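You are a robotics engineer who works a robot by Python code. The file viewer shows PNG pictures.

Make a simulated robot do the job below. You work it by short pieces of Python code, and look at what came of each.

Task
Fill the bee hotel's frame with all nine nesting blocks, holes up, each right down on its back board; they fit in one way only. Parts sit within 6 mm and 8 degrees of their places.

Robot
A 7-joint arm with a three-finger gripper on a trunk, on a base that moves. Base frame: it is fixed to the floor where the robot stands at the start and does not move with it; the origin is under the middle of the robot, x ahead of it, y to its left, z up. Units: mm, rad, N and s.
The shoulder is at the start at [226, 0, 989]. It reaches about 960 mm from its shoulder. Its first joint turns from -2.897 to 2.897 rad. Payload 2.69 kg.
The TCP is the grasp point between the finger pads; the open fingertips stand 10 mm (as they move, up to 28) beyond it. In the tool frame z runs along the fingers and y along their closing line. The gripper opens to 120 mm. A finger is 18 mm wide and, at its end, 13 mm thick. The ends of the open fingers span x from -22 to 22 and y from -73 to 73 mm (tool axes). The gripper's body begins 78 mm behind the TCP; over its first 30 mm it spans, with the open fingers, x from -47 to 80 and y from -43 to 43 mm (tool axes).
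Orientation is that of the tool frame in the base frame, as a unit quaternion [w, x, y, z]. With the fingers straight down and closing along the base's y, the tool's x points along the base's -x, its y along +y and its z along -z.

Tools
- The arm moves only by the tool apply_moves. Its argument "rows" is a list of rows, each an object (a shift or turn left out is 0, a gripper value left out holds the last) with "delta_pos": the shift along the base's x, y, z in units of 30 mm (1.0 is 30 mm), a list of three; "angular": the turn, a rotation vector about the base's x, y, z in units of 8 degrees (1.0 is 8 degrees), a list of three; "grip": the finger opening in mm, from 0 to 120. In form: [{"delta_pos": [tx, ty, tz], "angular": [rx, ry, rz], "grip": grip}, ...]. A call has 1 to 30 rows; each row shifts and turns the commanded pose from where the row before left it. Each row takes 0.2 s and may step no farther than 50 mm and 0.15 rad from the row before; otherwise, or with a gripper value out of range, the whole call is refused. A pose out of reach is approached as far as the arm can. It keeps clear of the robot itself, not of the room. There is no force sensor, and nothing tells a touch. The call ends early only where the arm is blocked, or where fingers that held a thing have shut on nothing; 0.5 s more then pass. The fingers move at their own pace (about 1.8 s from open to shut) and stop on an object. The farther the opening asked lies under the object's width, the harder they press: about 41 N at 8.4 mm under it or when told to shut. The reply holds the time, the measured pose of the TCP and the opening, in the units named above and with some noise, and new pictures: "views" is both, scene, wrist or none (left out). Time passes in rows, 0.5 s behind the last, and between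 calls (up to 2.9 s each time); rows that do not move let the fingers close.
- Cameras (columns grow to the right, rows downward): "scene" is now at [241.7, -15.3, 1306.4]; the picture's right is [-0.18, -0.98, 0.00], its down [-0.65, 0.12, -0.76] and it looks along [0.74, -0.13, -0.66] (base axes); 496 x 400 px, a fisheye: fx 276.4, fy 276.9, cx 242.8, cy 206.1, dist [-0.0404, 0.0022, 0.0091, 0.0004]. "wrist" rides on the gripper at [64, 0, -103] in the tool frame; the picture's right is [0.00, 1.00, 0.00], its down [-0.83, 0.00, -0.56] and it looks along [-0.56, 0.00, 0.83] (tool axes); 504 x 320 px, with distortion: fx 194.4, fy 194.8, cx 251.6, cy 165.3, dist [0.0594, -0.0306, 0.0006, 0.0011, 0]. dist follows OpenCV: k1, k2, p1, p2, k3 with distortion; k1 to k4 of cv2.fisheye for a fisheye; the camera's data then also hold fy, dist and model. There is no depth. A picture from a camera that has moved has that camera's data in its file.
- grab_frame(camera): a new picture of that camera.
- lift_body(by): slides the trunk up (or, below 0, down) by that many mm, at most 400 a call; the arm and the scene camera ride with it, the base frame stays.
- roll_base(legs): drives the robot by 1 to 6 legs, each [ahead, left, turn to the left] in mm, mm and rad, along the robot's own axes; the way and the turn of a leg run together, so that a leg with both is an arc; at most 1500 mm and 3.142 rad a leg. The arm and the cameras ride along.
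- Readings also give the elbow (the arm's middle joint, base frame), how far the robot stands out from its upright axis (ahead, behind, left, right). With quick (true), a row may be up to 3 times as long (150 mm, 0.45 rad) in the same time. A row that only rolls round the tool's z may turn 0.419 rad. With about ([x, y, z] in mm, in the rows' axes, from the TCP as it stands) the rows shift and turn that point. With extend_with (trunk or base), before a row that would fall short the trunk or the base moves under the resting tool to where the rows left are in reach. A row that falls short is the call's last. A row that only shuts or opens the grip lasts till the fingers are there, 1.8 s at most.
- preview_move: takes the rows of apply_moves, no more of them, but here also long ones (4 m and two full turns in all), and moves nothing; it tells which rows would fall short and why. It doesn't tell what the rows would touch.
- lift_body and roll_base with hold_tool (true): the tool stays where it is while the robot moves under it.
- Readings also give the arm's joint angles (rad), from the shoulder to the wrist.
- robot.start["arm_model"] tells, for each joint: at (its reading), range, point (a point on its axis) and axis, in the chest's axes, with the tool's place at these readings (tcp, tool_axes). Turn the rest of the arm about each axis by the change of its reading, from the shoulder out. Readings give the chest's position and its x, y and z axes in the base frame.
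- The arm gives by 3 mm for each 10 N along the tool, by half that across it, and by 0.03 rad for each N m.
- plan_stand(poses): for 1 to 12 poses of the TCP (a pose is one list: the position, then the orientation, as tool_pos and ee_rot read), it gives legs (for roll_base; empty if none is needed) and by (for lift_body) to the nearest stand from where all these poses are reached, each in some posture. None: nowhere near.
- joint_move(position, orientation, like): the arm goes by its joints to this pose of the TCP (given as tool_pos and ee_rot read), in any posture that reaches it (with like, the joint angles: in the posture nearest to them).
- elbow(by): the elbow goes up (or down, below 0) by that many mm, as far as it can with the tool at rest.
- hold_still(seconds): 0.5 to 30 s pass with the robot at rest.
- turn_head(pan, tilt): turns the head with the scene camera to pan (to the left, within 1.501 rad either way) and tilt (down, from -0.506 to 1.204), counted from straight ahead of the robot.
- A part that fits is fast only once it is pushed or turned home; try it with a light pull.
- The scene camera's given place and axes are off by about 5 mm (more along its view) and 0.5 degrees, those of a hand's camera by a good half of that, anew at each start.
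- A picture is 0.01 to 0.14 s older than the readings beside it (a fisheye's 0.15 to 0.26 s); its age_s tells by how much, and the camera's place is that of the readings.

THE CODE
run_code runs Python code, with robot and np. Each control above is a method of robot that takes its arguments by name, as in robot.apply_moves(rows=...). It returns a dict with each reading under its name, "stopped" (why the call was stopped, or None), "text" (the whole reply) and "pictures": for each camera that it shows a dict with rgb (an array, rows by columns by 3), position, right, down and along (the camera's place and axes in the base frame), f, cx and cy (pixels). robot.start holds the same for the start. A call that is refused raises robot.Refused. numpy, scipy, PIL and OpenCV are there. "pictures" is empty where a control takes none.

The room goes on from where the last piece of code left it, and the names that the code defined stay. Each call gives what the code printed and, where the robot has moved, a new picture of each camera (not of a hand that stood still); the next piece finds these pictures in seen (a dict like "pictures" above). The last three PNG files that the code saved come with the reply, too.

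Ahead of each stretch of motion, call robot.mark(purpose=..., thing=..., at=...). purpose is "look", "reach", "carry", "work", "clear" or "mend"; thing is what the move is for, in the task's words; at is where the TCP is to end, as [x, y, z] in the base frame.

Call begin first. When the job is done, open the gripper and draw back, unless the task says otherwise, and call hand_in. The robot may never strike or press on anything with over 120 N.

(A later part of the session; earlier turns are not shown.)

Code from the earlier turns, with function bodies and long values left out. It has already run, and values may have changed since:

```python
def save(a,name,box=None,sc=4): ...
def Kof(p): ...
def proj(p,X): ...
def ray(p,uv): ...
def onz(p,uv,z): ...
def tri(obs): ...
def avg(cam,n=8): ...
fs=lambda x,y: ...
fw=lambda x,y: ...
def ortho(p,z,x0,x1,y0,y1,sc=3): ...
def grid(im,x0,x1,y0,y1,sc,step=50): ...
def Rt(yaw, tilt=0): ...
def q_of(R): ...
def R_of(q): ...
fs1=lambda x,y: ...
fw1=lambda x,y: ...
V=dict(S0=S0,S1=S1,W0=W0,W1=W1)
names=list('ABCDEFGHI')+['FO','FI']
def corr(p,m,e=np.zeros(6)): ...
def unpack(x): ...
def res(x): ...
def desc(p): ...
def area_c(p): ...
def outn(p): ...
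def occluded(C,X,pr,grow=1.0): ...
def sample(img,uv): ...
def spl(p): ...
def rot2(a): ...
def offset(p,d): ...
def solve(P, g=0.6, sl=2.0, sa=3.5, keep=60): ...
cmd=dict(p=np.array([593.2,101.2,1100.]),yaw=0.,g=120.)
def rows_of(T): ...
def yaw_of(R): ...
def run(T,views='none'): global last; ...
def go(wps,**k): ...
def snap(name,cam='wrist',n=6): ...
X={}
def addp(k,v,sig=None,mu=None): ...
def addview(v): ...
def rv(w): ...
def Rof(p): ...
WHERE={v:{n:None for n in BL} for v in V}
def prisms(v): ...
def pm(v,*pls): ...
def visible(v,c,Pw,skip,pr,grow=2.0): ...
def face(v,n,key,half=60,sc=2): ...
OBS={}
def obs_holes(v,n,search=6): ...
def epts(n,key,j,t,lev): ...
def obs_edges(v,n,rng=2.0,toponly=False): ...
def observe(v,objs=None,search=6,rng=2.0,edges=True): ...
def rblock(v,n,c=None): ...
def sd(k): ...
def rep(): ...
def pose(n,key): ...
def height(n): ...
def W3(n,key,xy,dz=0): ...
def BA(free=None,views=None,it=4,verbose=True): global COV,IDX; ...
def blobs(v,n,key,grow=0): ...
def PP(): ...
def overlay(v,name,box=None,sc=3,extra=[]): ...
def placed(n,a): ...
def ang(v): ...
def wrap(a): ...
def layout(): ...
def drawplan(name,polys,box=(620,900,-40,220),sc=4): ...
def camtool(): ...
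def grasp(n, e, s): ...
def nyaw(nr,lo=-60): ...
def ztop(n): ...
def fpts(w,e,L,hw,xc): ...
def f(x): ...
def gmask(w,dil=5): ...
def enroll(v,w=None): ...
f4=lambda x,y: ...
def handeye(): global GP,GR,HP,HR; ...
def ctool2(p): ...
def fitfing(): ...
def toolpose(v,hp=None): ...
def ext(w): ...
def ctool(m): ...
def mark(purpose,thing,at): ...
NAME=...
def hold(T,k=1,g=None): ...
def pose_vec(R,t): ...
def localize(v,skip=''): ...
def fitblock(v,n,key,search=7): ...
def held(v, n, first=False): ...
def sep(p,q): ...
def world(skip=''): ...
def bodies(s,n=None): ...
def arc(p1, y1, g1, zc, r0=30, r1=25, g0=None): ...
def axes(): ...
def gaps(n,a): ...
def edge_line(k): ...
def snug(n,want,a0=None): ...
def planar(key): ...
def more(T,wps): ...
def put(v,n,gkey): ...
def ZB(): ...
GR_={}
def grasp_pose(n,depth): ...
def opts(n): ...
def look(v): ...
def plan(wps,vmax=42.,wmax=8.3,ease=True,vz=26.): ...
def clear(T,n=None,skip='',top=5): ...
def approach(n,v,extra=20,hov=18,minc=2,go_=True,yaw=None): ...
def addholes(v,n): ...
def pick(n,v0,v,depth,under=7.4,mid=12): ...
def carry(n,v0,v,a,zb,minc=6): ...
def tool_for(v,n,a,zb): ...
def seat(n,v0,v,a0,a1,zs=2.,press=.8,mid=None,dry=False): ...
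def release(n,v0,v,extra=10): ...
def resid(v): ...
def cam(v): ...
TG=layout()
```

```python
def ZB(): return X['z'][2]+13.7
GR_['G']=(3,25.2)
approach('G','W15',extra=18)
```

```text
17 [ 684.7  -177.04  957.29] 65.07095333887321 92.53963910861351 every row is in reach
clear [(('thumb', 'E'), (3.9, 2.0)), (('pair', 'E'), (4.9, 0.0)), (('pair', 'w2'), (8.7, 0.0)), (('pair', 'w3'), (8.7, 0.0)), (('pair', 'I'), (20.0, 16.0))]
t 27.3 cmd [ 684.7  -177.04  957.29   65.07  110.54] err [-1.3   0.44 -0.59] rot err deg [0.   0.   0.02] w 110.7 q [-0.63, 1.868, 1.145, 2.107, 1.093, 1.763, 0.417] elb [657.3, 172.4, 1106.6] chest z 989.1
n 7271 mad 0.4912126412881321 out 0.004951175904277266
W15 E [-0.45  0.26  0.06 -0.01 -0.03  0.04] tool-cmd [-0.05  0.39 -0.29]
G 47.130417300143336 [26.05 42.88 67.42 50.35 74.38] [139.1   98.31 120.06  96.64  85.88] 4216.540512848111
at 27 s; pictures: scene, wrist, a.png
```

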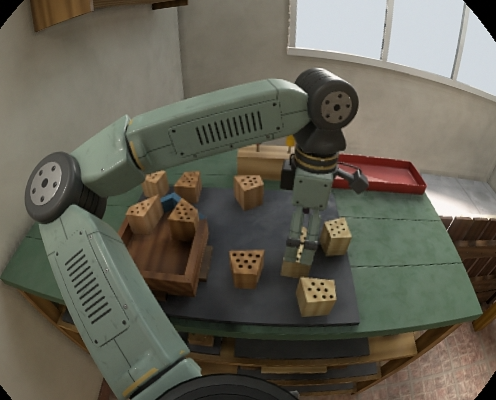

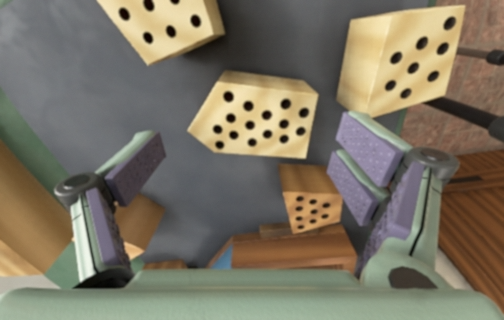

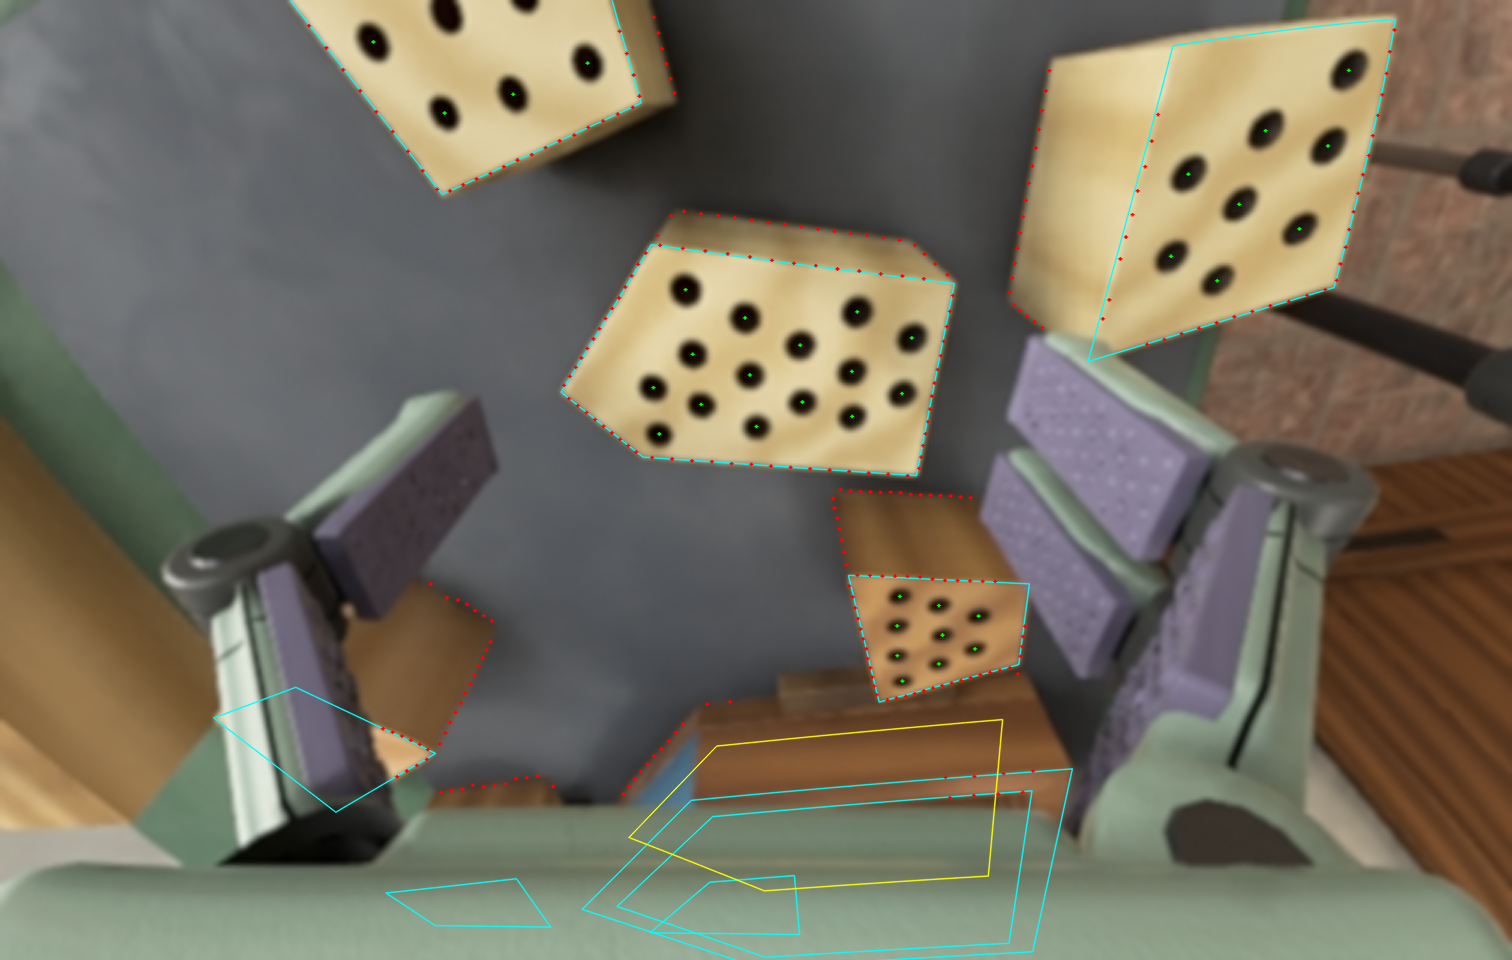

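```python
from scipy.optimize import minimize
def best(n,keys,want={},a0=None):
    # widest least gap to keys, with the given gaps to want
    a=(TG[n] if a0 is None else a0).copy(); Wd=world(n)
    def f(x):
        p=placed(n,a+x*[1,1,.02]); g=np.array([sep(p,Wd[k][0]) for k in keys])
        return np.log(np.exp(-g*4).sum())/4+sum((min(sep(p,Wd[k][0]) for k in ks.split())-v)**2 for ks,v in want.items())+.05*x[2]**2
    o=minimize(f,np.zeros(3),method='Nelder-Mead',options=dict(initial_simplex=np.r_[np.zeros((1,3)),np.eye(3)],xatol=1e-3,fatol=1e-5)); return a+o.x*[1,1,.02]
if pick('G','W15','W16',12.5):
    TG=layout(); a=best('G',['D','E'],{'w1 w2':3.5}); print(a-TG['G'],gaps('G',a)); carry('G','W16','W17',a,X['pE'][2]+7,minc=5)
```

```text
clear [(('pair', 'G'), (5.8, 3.0)), (('thumb', 'G'), (6.2, 3.0)), (('pair', 'I'), (8.2, 2.0)), (('thumb', 'H'), (33.3, 2.8)), (('pair', 'F'), (40.0, 0.0))]
t 29.4 cmd [ 684.52 -177.85  926.93   64.99   85.2 ] err [0.08 1.25 1.07] rot err deg [-0.06  0.1   0.11] w 92.8 q [-0.635, 1.831, 1.201, 2.154, 1.147, 1.721, 0.407] elb [661.9, 178.2, 1094.1] chest z 989.2
n 7524 mad 0.4994273233949084 out 0.00518341307814992
W16 E [ 0.04 -0.74 -0.68 -0.08 -0.17 -0.  ] tool-cmd [-0.1   1.17  0.07] 0.13
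G pose [ 673.7  -175.47  925.87    0.06    0.36    0.06] bottom 878.7 in hand [ 3.42 10.24  1.11] depth 12.2
width 92.59859553094478 92.8
gap [1.12 1.32] rms 0.18154124179457024 0.8291574616818174
[-2.9   0.91 -0.  ] {'D': 1.78, 'E': 1.77, 'w1': 3.48, 'w2': 3.67}
12 [ 818.76   71.09 1005.73] 70.13111614662618 every row is in reach
clear [(('block', 'E'), (7.8, 11.0)), (('block', 'D'), (9.4, 11.0)), (('pair', 'I'), (15.9, 0.0)), (('block', 'H'), (21.7, 0.0)), (('block', 'F'), (28.1, 4.2))]
t 32.2 cmd [ 818.76   71.09 1005.73   70.13   85.2 ] err [ 0.04  1.51 -1.43] rot err deg [ 0.32 -0.06 -0.08] w 92.8 q [-1.082, 1.892, 1.178, 1.719, 1.178, 1.892, 1.155] elb [552.1, 282.4, 1114.2] chest z 988.1
n 7789 mad 0.5002517642994794 out 0.005135447425856978
W17 E [-1.57 -0.87 -0.37 -0.03 -0.04  0.03] tool-cmd [-0.08  1.74 -1.3 ] -0.0
G pose [ 807.89   73.04 1003.52    0.08    0.14    5.06] bottom 956.3 in hand [ 3.47 10.22  0.9 ] depth 12.3
slip [ 0.05 -0.02 -0.2 ] [0.38 0.2  0.01]
{'D': 1.62, 'E': 1.8, 'w1': 3.56, 'w2': 4.06}
at 32 s; pictures: scene, wrist, b.png, a.png
```

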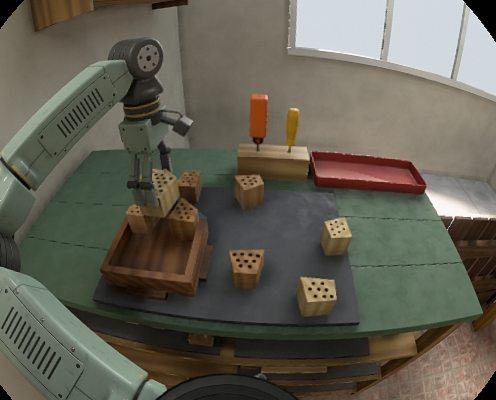

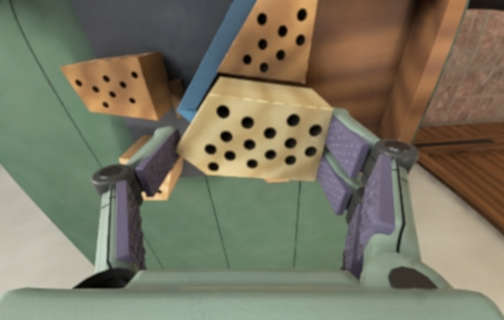

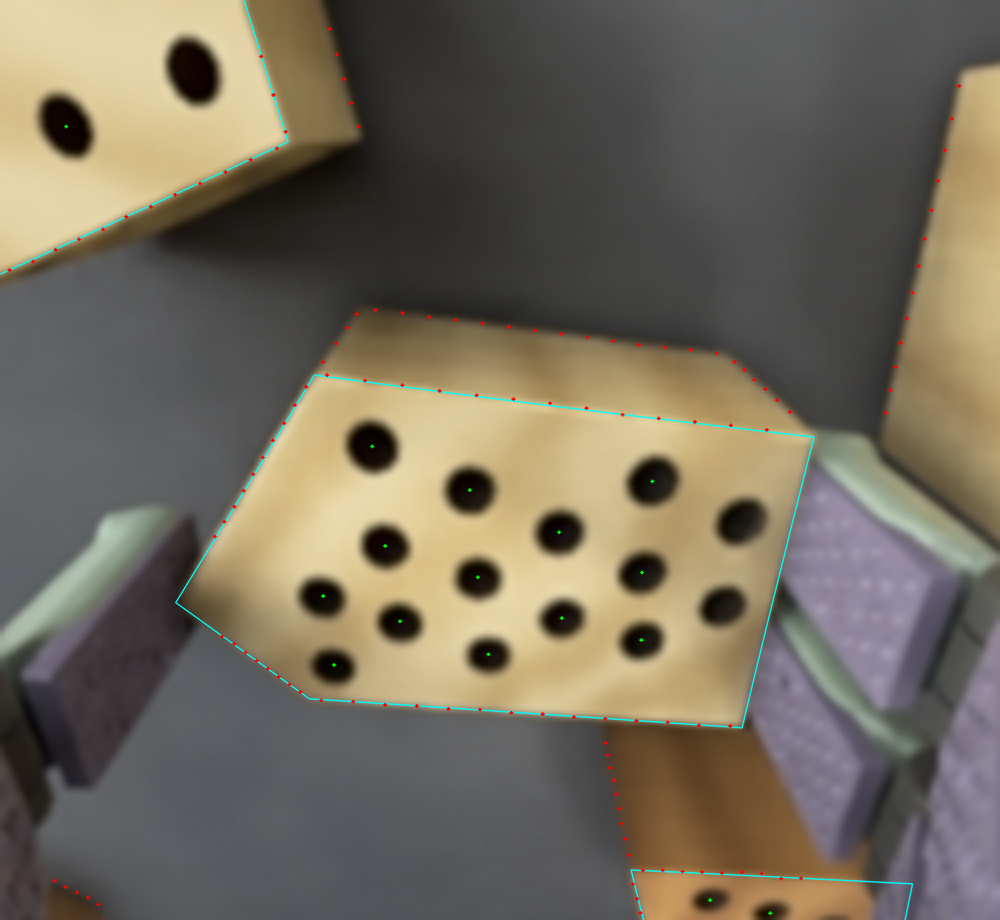

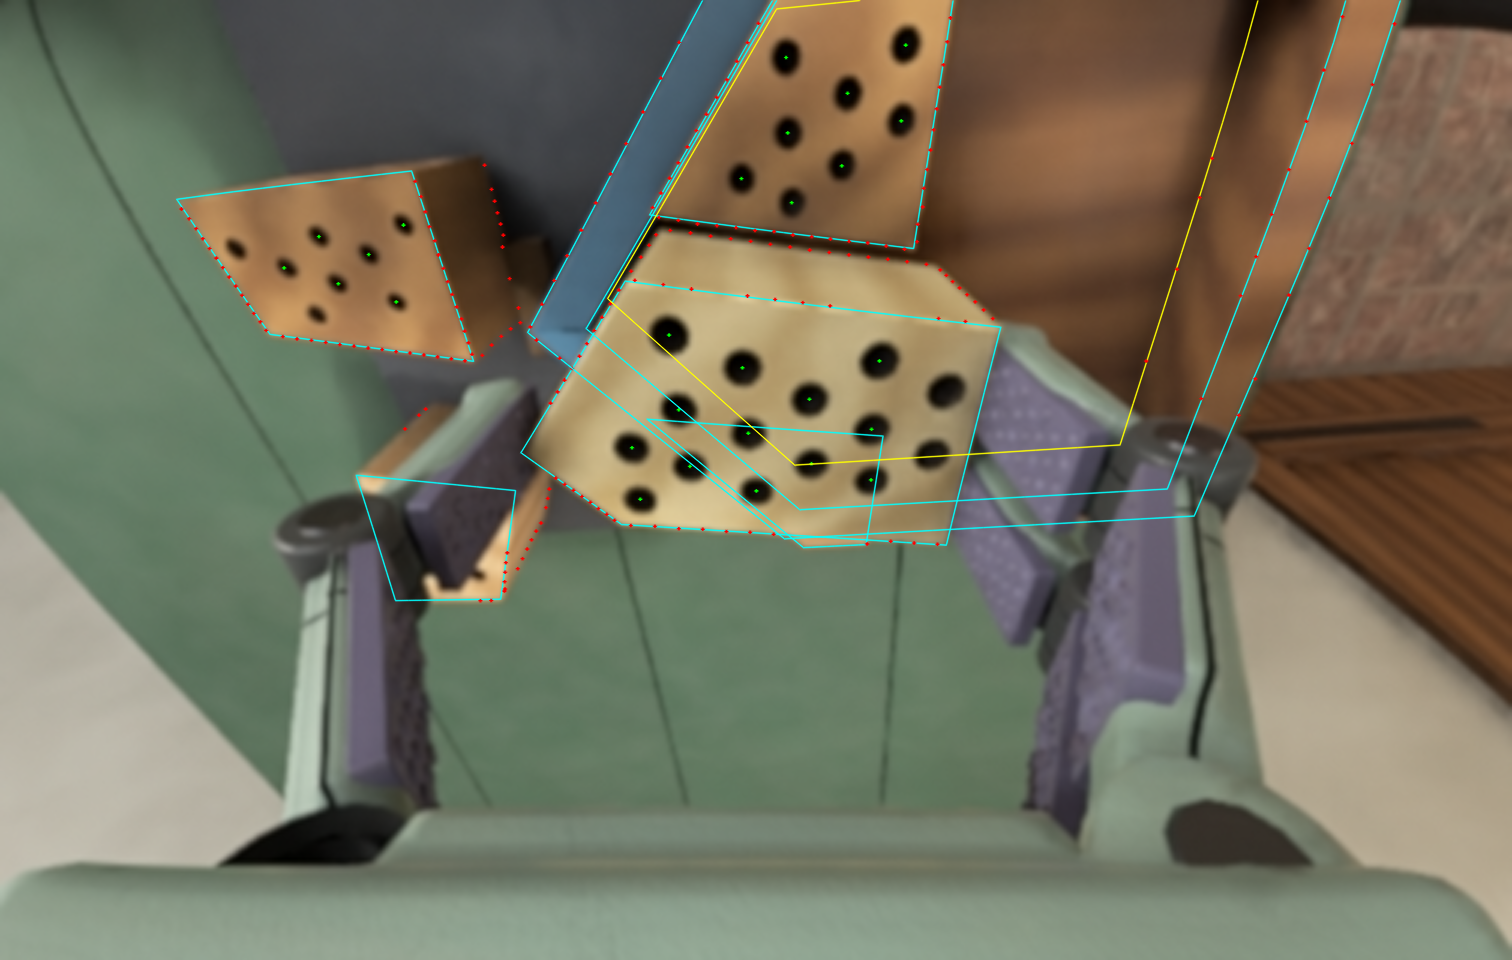

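```python
def enter(n,v0,v,a,zb):
    p,y=tool_for(v0,n,a,zb); g=cmd['g']; z0=cmd['p'][2]; k=int(np.ceil((z0-2-p[2])/7))
    T=np.array([[*cmd['p'],cmd['yaw'],g]]+[[*p[:2],zz,y,g] for zz in np.linspace(z0-2,p[2],k+1)])
    mark('carry',NAME[n],p); run(T); snap(v); held(v,n); print(gaps(n,planar('g'+v))); overlay(v,'b.png')
    return abs(X['g'+v][2]-height(n)-zb)<1.6
addholes('W17','B')
a=best('G',['D','E'],{'w1 w2':3.5}); a[:2]+=[0,.3]
if enter('G','W17','W18',a,X['pD'][2]-5):
    a0=best('G',['D','E'],{'w1 w2':3.5}); a1=snug('G',dict(w1=-.5,w2=-.5),a0); print(gaps('G',a1))
    seat('G','W18','W19',a0,a1)
```

```text
new holes 2
t 33.2 cmd [818.95  71.13 992.    70.27  85.2 ] err [-0.75  0.17 -1.6 ] rot err deg [ 0.16 -0.03 -0.38] w 92.8 q [-1.087, 1.873, 1.194, 1.745, 1.194, 1.873, 1.147] elb [552.6, 286.8, 1106.9] chest z 988.1
n 8052 mad 0.49477342079395464 out 0.005216095380029807
W18 E [-0.94  0.08  0.88  0.05 -0.04  0.17] tool-cmd [-0.12  0.38 -1.26] -0.25
G pose [808.1   71.77 989.85   0.21   0.22   5.02] bottom 942.6 in hand [ 3.42 10.17  0.88] depth 12.3
slip [-0.05 -0.05 -0.02] [-0.1  -0.08 -0.06]
{'D': 2.69, 'E': 0.63, 'w1': 4.02, 'w2': 2.95}
{'D': 1.16, 'E': 2.44, 'w1': -0.5, 'w2': -0.5}
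clear [(('block', 'w2'), (-0.9, 7.0)), (('block', 'w1'), (-0.5, 7.0)), (('block', 'E'), (0.5, 0.0)), (('block', 'D'), (1.4, 6.6)), (('thumb', 'w1'), (3.5, 9.0)), (('thumb', 'w2'), (3.5, 9.0)), (('pair', 'D'), (4.4, 6.8))]
t 35.3 cmd [824.28  70.42 940.45  70.45  85.2 ] err [-1.08  0.38  0.45] rot err deg [0.03 0.16 0.01] w 92.8 q [-1.112, 1.864, 1.309, 1.808, 1.218, 1.749, 1.145] elb [548.2, 292.8, 1103.5] chest z 988.5
n 8323 mad 0.5013619234139527 out 0.004565661420160999
W19 E [-0.62 -0.29 -0.33  0.05 -0.11  0.05] tool-cmd [-0.89  0.58  0.56] 0.06
G pose [812.65  71.19 940.12  -0.39   0.36   5.45] bottom 892.9 in hand [ 3.41 10.19  0.9 ] depth 12.2
slip [-0.01  0.02  0.02] [0.11 0.42 0.06]
{'D': 1.1, 'E': 2.21, 'w1': 0.04, 'w2': 0.15} above board 0.5701871462105146
at 35 s; pictures: scene, wrist, b.png, a.png
```

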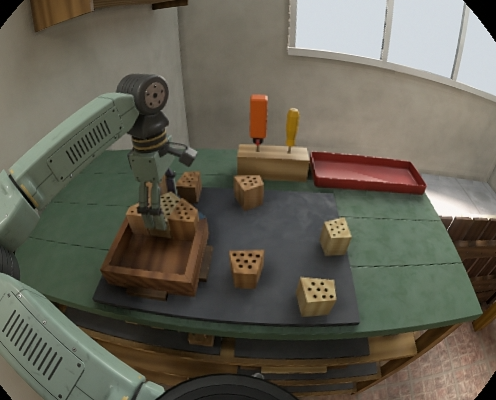

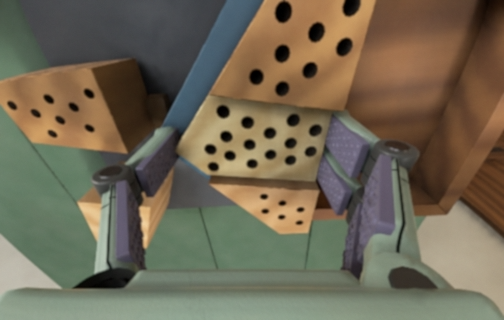

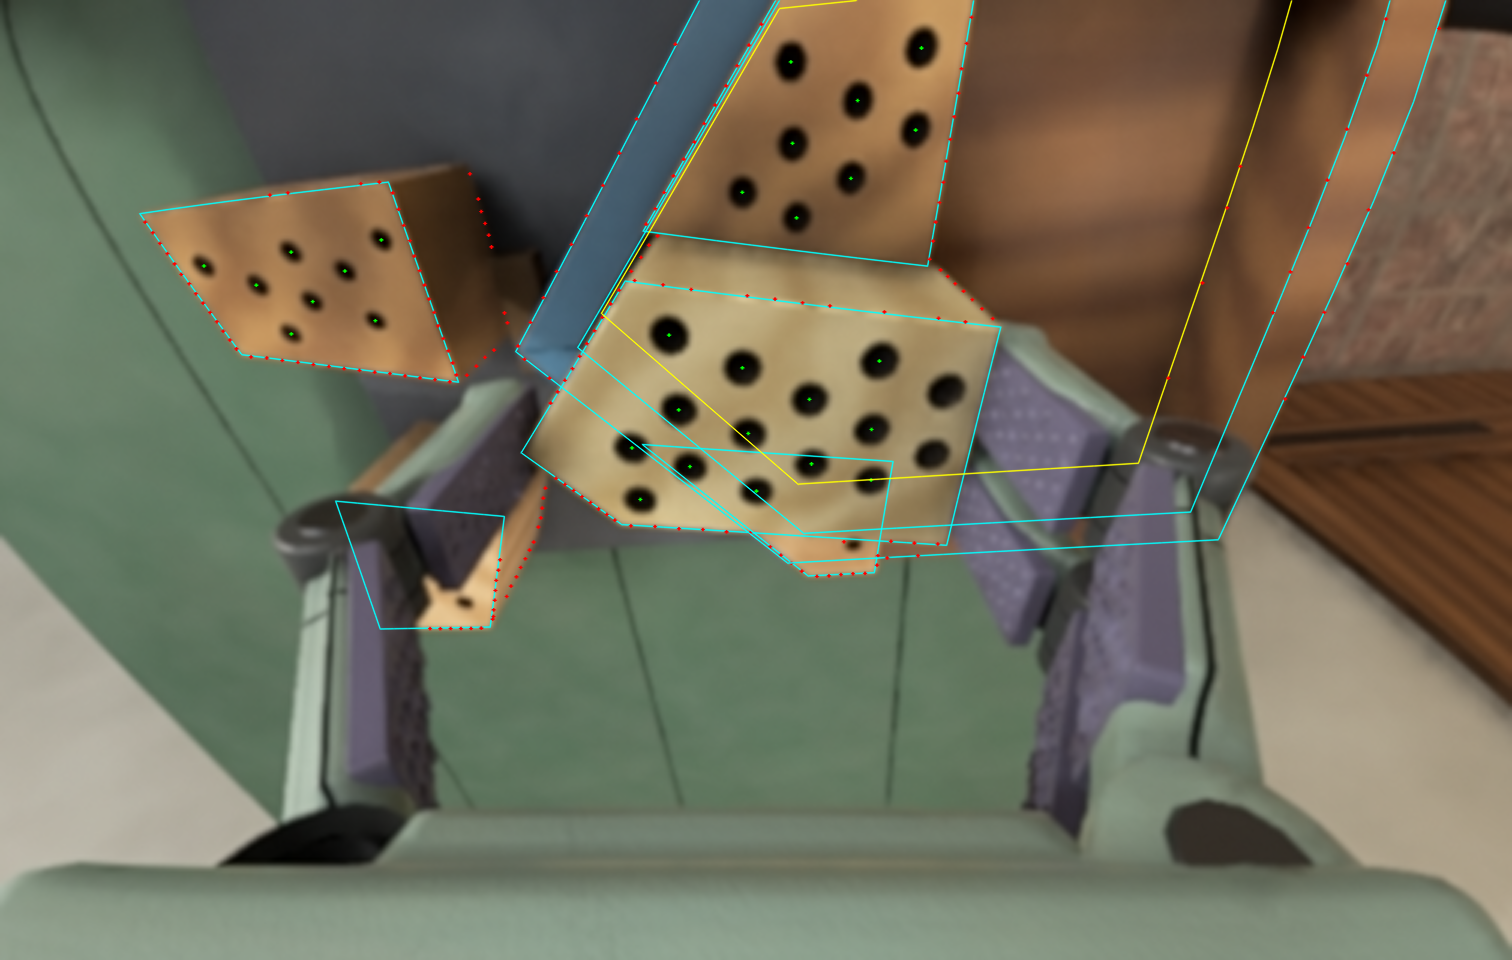

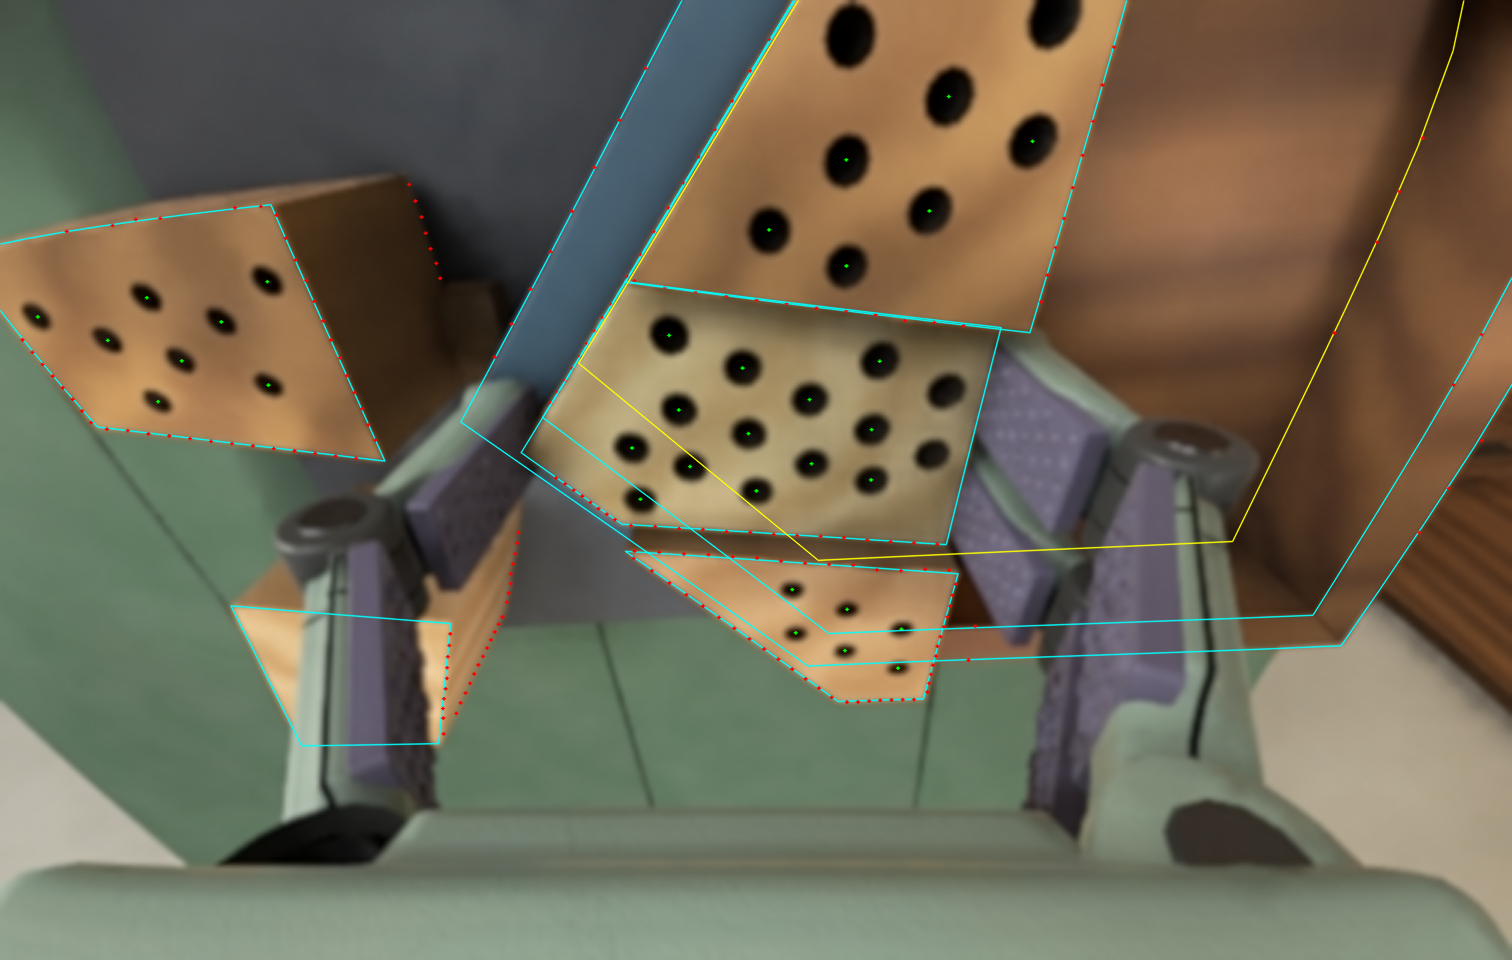

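```python
release('G','W19','W20'); resid('W20')
def ZB(): return X['z'][2]+14.0
opts('B'); GR_['B']=(3,26)
approach('B','W21')
```

```text
t 35.9 cmd [823.99  70.95 941.51  70.45 102.8 ] err [ 0.61 -0.25  0.59] rot err deg [0.09 0.07 0.01] w 103.0 q [-1.11, 1.864, 1.309, 1.806, 1.22, 1.747, 1.145] elb [548.2, 292.8, 1103.5] chest z 988.4
n 8623 mad 0.5085522833342604 out 0.005102632494491477
tool [824.57  70.77 940.93] tool-cmd [ 0.58 -0.18 -0.58]
G pose [812.75  71.27 939.83  -0.26  -0.     5.44] bottom 892.6 {'D': 1.04, 'E': 2.27, 'w1': -0.01, 'w2': 0.23}
W20 {'A': 1.0, 'B': 0.9, 'D': 1.0, 'E': 0.9, 'G': 0.8, 'FO': 0.7, 'FI': 0.5}
B edge 0 L 39 s 13 w 64.2 thumb 8.8 com -0.7 yaw 263 -> 80
B edge 0 L 39 s 19 w 65.3 thumb 8.8 com -6.7 yaw 263 -> 80
B edge 0 L 39 s 25 w 66.0 thumb 6.2 com -12.7 yaw 263 -> 80
B edge 1 L 66 s 23 w 45.1 thumb 8.8 com 12.1 yaw 166 -> -16
B edge 1 L 66 s 33 w 47.6 thumb 8.8 com 2.1 yaw 166 -> -16
B edge 1 L 66 s 43 w 50.1 thumb 8.8 com -7.9 yaw 166 -> -16
B edge 2 L 53 s 19 w 65.2 thumb -9.0 com 5.6 yaw 72 -> 250
B edge 2 L 53 s 26 w 63.9 thumb -8.9 com -1.4 yaw 72 -> 250
B edge 2 L 53 s 34 w 62.4 thumb -8.9 com -9.4 yaw 72 -> 250
B edge 3 L 60 s 21 w 51.3 thumb -8.7 com 13.0 yaw -28 -> 150
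B edge 3 L 60 s 30 w 49.2 thumb -9.0 com 4.0 yaw -28 -> 150
B edge 3 L 60 s 39 w 46.9 thumb -8.9 com -5.0 yaw -28 -> 150
16 [917.12  17.04 966.16] -27.68716583987875 50.114469367139954 every row is in reach
clear [(('pair', 'D'), (4.3, 1.2)), (('pair', 'G'), (4.8, 1.6)), (('thumb', 'G'), (5.2, 0.0)), (('pair', 'E'), (6.1, 0.0)), (('thumb', 'w1'), (7.7, 0.0))]
t 39.7 cmd [917.12  17.04 966.16 -27.69  70.11] err [ 0.78  0.96 -0.86] rot err deg [ 0.05  0.22 -0.33] w 70.6 q [-0.775, 1.841, 1.321, 1.422, 1.33, 1.85, 2.913] elb [635.1, 216.3, 1093.9] chest z 988.5
n 8883 mad 0.5176867270587537 out 0.005741303613644039
W21 E [-0.1  -0.47 -0.15 -0.06 -0.09  0.08] tool-cmd [ 0.91  0.04 -1.01]
B 49.388380047736064 [38.26 66.32 52.92 60.04] [110.44  83.76  85.71  80.09] 2826.039104573141
at 40 s; pictures: scene, wrist, a.png
```

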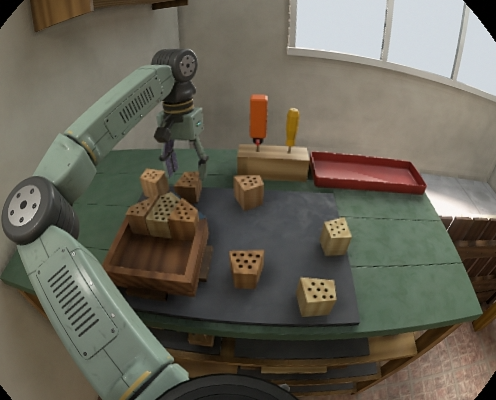

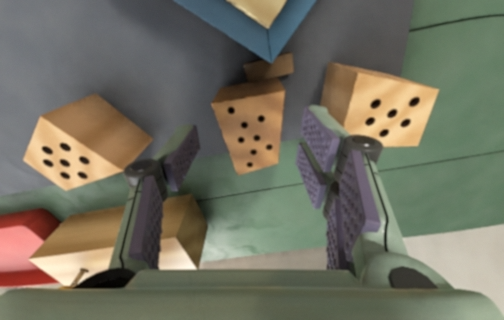

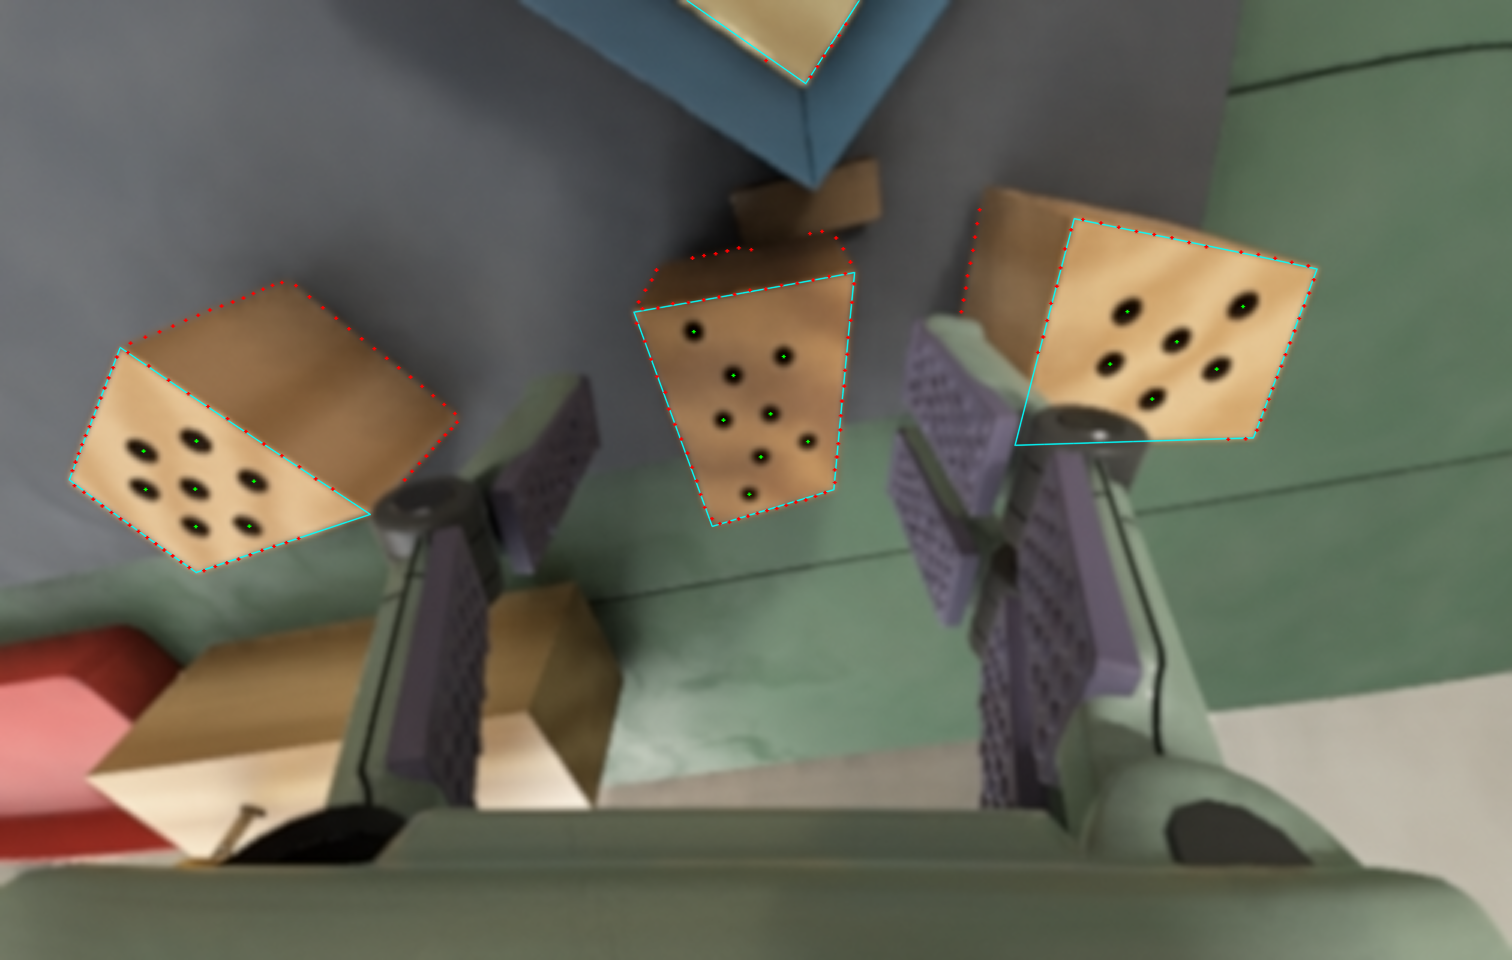

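```python
GR_['B']=(3,32)
if pick('B','W21','W22',14.5):
    TG=layout(); a=snug('B',dict(w0=5,D=5)); a[2]%=2*np.pi; print(np.degrees(a[2]),gaps('B',a)); carry('B','W22','W23',a,X['pD'][2]+8,minc=5)
```

```text
clear [(('pair', 'B'), (5.5, 3.0)), (('thumb', 'B'), (6.0, 3.0)), (('pair', 'A'), (17.4, 0.0)), (('pair', 'w2'), (20.9, 1.2)), (('pair', 'w1'), (27.9, 2.4))]
t 41.8 cmd [921.91  15.11 934.81 -27.73  41.13] err [-0.71 -0.11 -0.61] rot err deg [ 0.05  0.22 -0.29] w 48.5 q [-0.777, 1.799, 1.354, 1.449, 1.363, 1.81, 2.906] elb [641.9, 220.7, 1077.7] chest z 988.5
n 9099 mad 0.5170236137593596 out 0.005385207165622596
W22 E [ 0.06 -0.2  -0.53 -0.1  -0.03  0.06] tool-cmd [ 1.1   0.09 -0.76] -0.15
B pose [918.61  18.34 928.27   0.34   0.25  -0.29] bottom 878.9 in hand [5.34 0.71 5.79] depth 14.6
width 48.52937357524437 48.5
gap [1.25 1.16] rms 0.10055052555731274 0.3054540654523842
177.9144062437726 {'D': 5.0, 'G': 5.57, 'w0': 5.0}
27 [ 760.51  135.4  1012.01] 150.47585194458853 every row is in reach
clear [(('block', 'D'), (8.8, 26.0)), (('block', 'w1'), (15.1, 3.6)), (('block', 'w2'), (15.1, 3.6)), (('block', 'E'), (16.8, 10.8)), (('block', 'G'), (17.2, 26.0))]
t 47.5 cmd [ 760.51  135.4  1012.01  150.48   41.13] err [2.39 0.7  0.69] rot err deg [ 0.    0.   -0.38] w 48.5 q [-1.384, 2.016, 1.192, 1.84, 1.03, 1.78, -0.08] elb [457.6, 307.4, 1153.9] chest z 988.4
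n 9384 mad 0.5201689110992265 out 0.005434782608695652
W23 E [-1.16 -0.32 -0.47 -0.04 -0.13  0.05] tool-cmd [0.52 0.38 0.29] -0.21
B pose [ 765.56  132.37 1006.73   -0.5    -0.21  177.93] bottom 957.4 in hand [5.61 0.72 5.58] depth 14.8
slip [ 0.27  0.01 -0.21] [-0.2  -0.05 -0.06]
{'D': 5.47, 'G': 6.06, 'w0': 5.08}
at 47 s; pictures: scene, wrist, b.png, a.png
```

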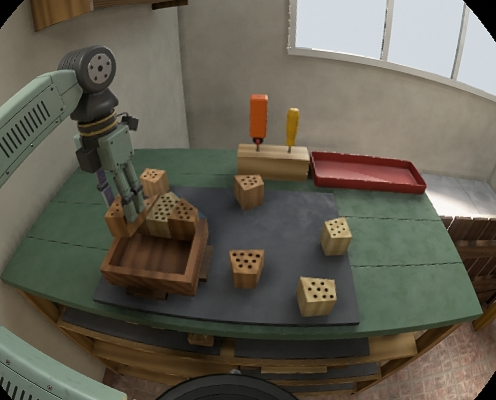

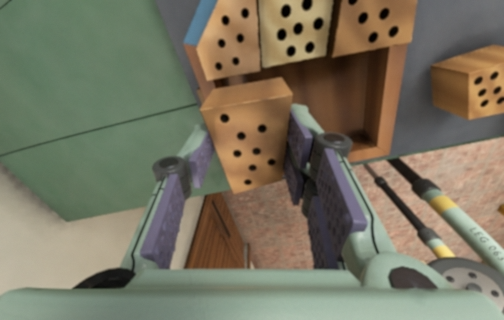

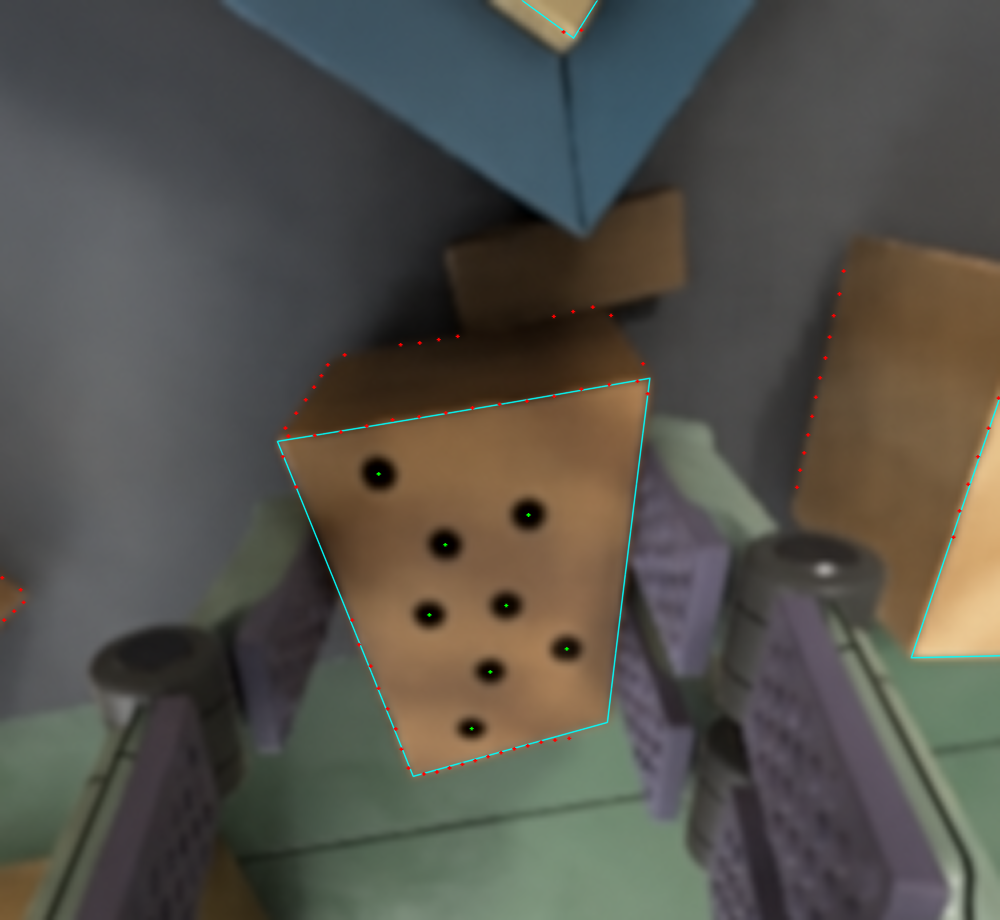

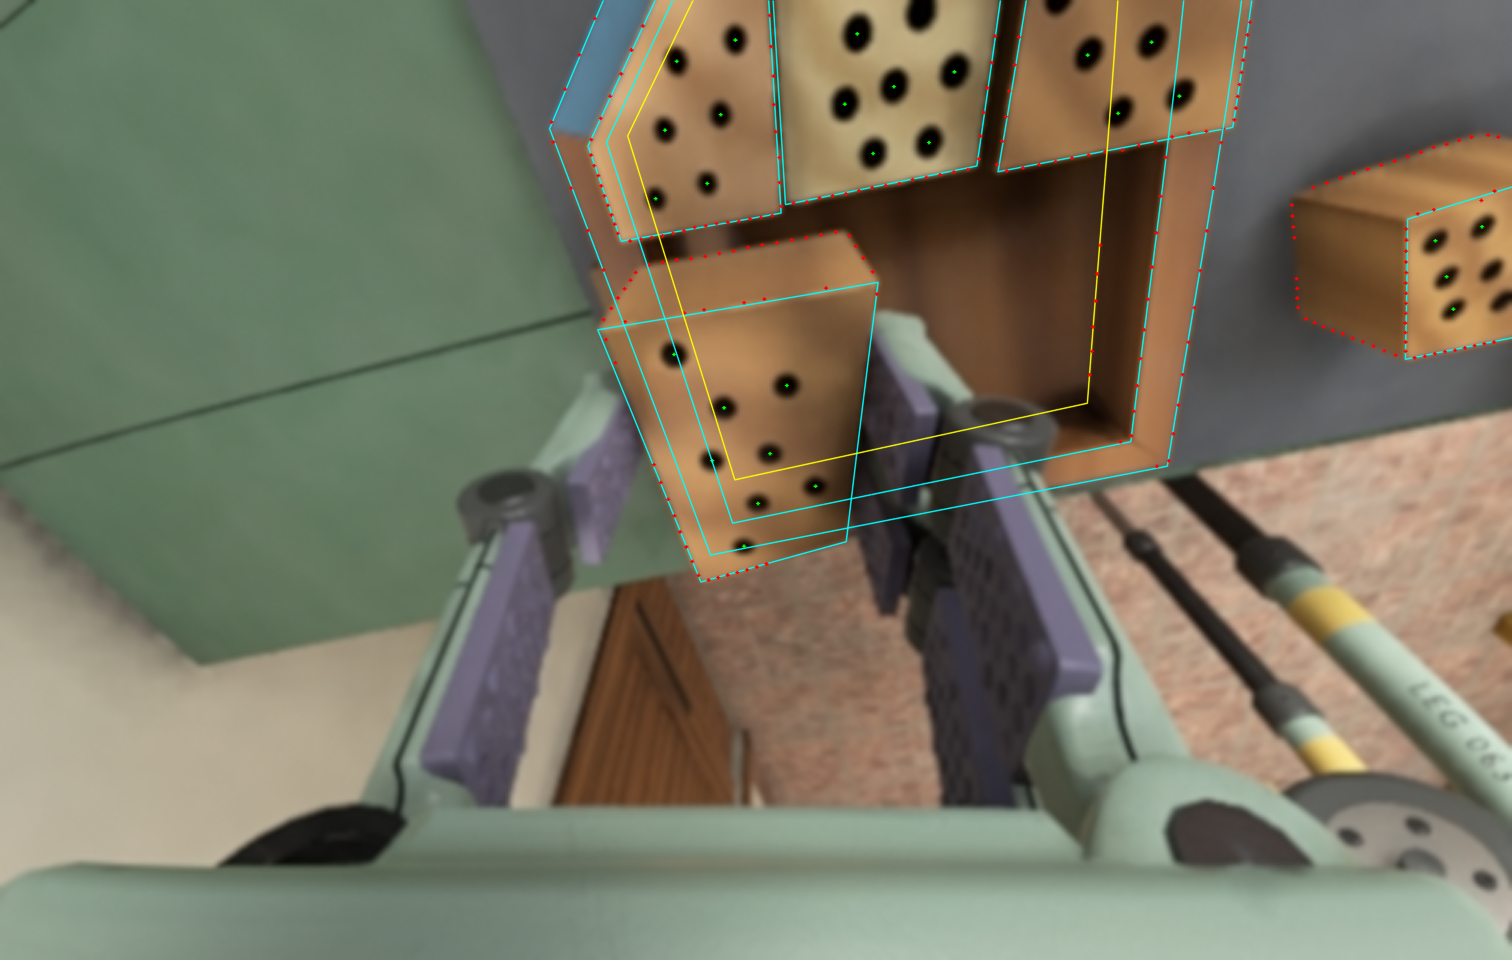

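```python
TG=layout()
seat('B','W23','W24',snug('B',dict(w0=4,D=4)),snug('B',dict(w0=-.9,D=-.9))); resid('W24')
```

```text
gap [1.26 1.17] rms 0.10188835429206111 0.31182341429662463
clear [(('block', 'D'), (-0.6, 7.0)), (('block', 'w0'), (-0.5, 7.0)), (('block', 'G'), (-0.0, 7.0)), (('thumb', 'w0'), (3.4, 9.0)), (('pair', 'D'), (9.9, 7.0)), (('pair', 'G'), (10.5, 7.0)), (('thumb', 'D'), (14.6, 7.0))]
t 49.7 cmd [768.75 139.34 947.54 150.4   41.13] err [ 0.75 -0.14  0.86] rot err deg [-0.11  0.03 -0.05] w 48.5 q [-1.382, 1.939, 1.293, 1.923, 1.126, 1.686, -0.099] elb [459.8, 321.0, 1127.1] chest z 988.4
n 9597 mad 0.5310019067020916 out 0.007606543711576534
W24 E [-1.16  1.3  -0.07 -0.03 -0.1   0.34] tool-cmd [-0.31 -0.47  1.07] 0.25
B pose [772.61 135.54 942.33  -0.84   0.63 178.32] bottom 893.0 in hand [5.26 0.86 6.29] depth 14.1
slip [-0.35  0.14  0.72] [-0.67 -0.53 -0.01]
{'D': 0.06, 'G': 0.47, 'w0': -0.2} above board 0.3549117059623086
W24 {'B': 0.7, 'D': 2.7, 'E': 1.6, 'F': 1.2, 'G': 1.9, 'FO': 1.8, 'FI': 0.9}
at 50 s; pictures: scene, wrist, a.png
```

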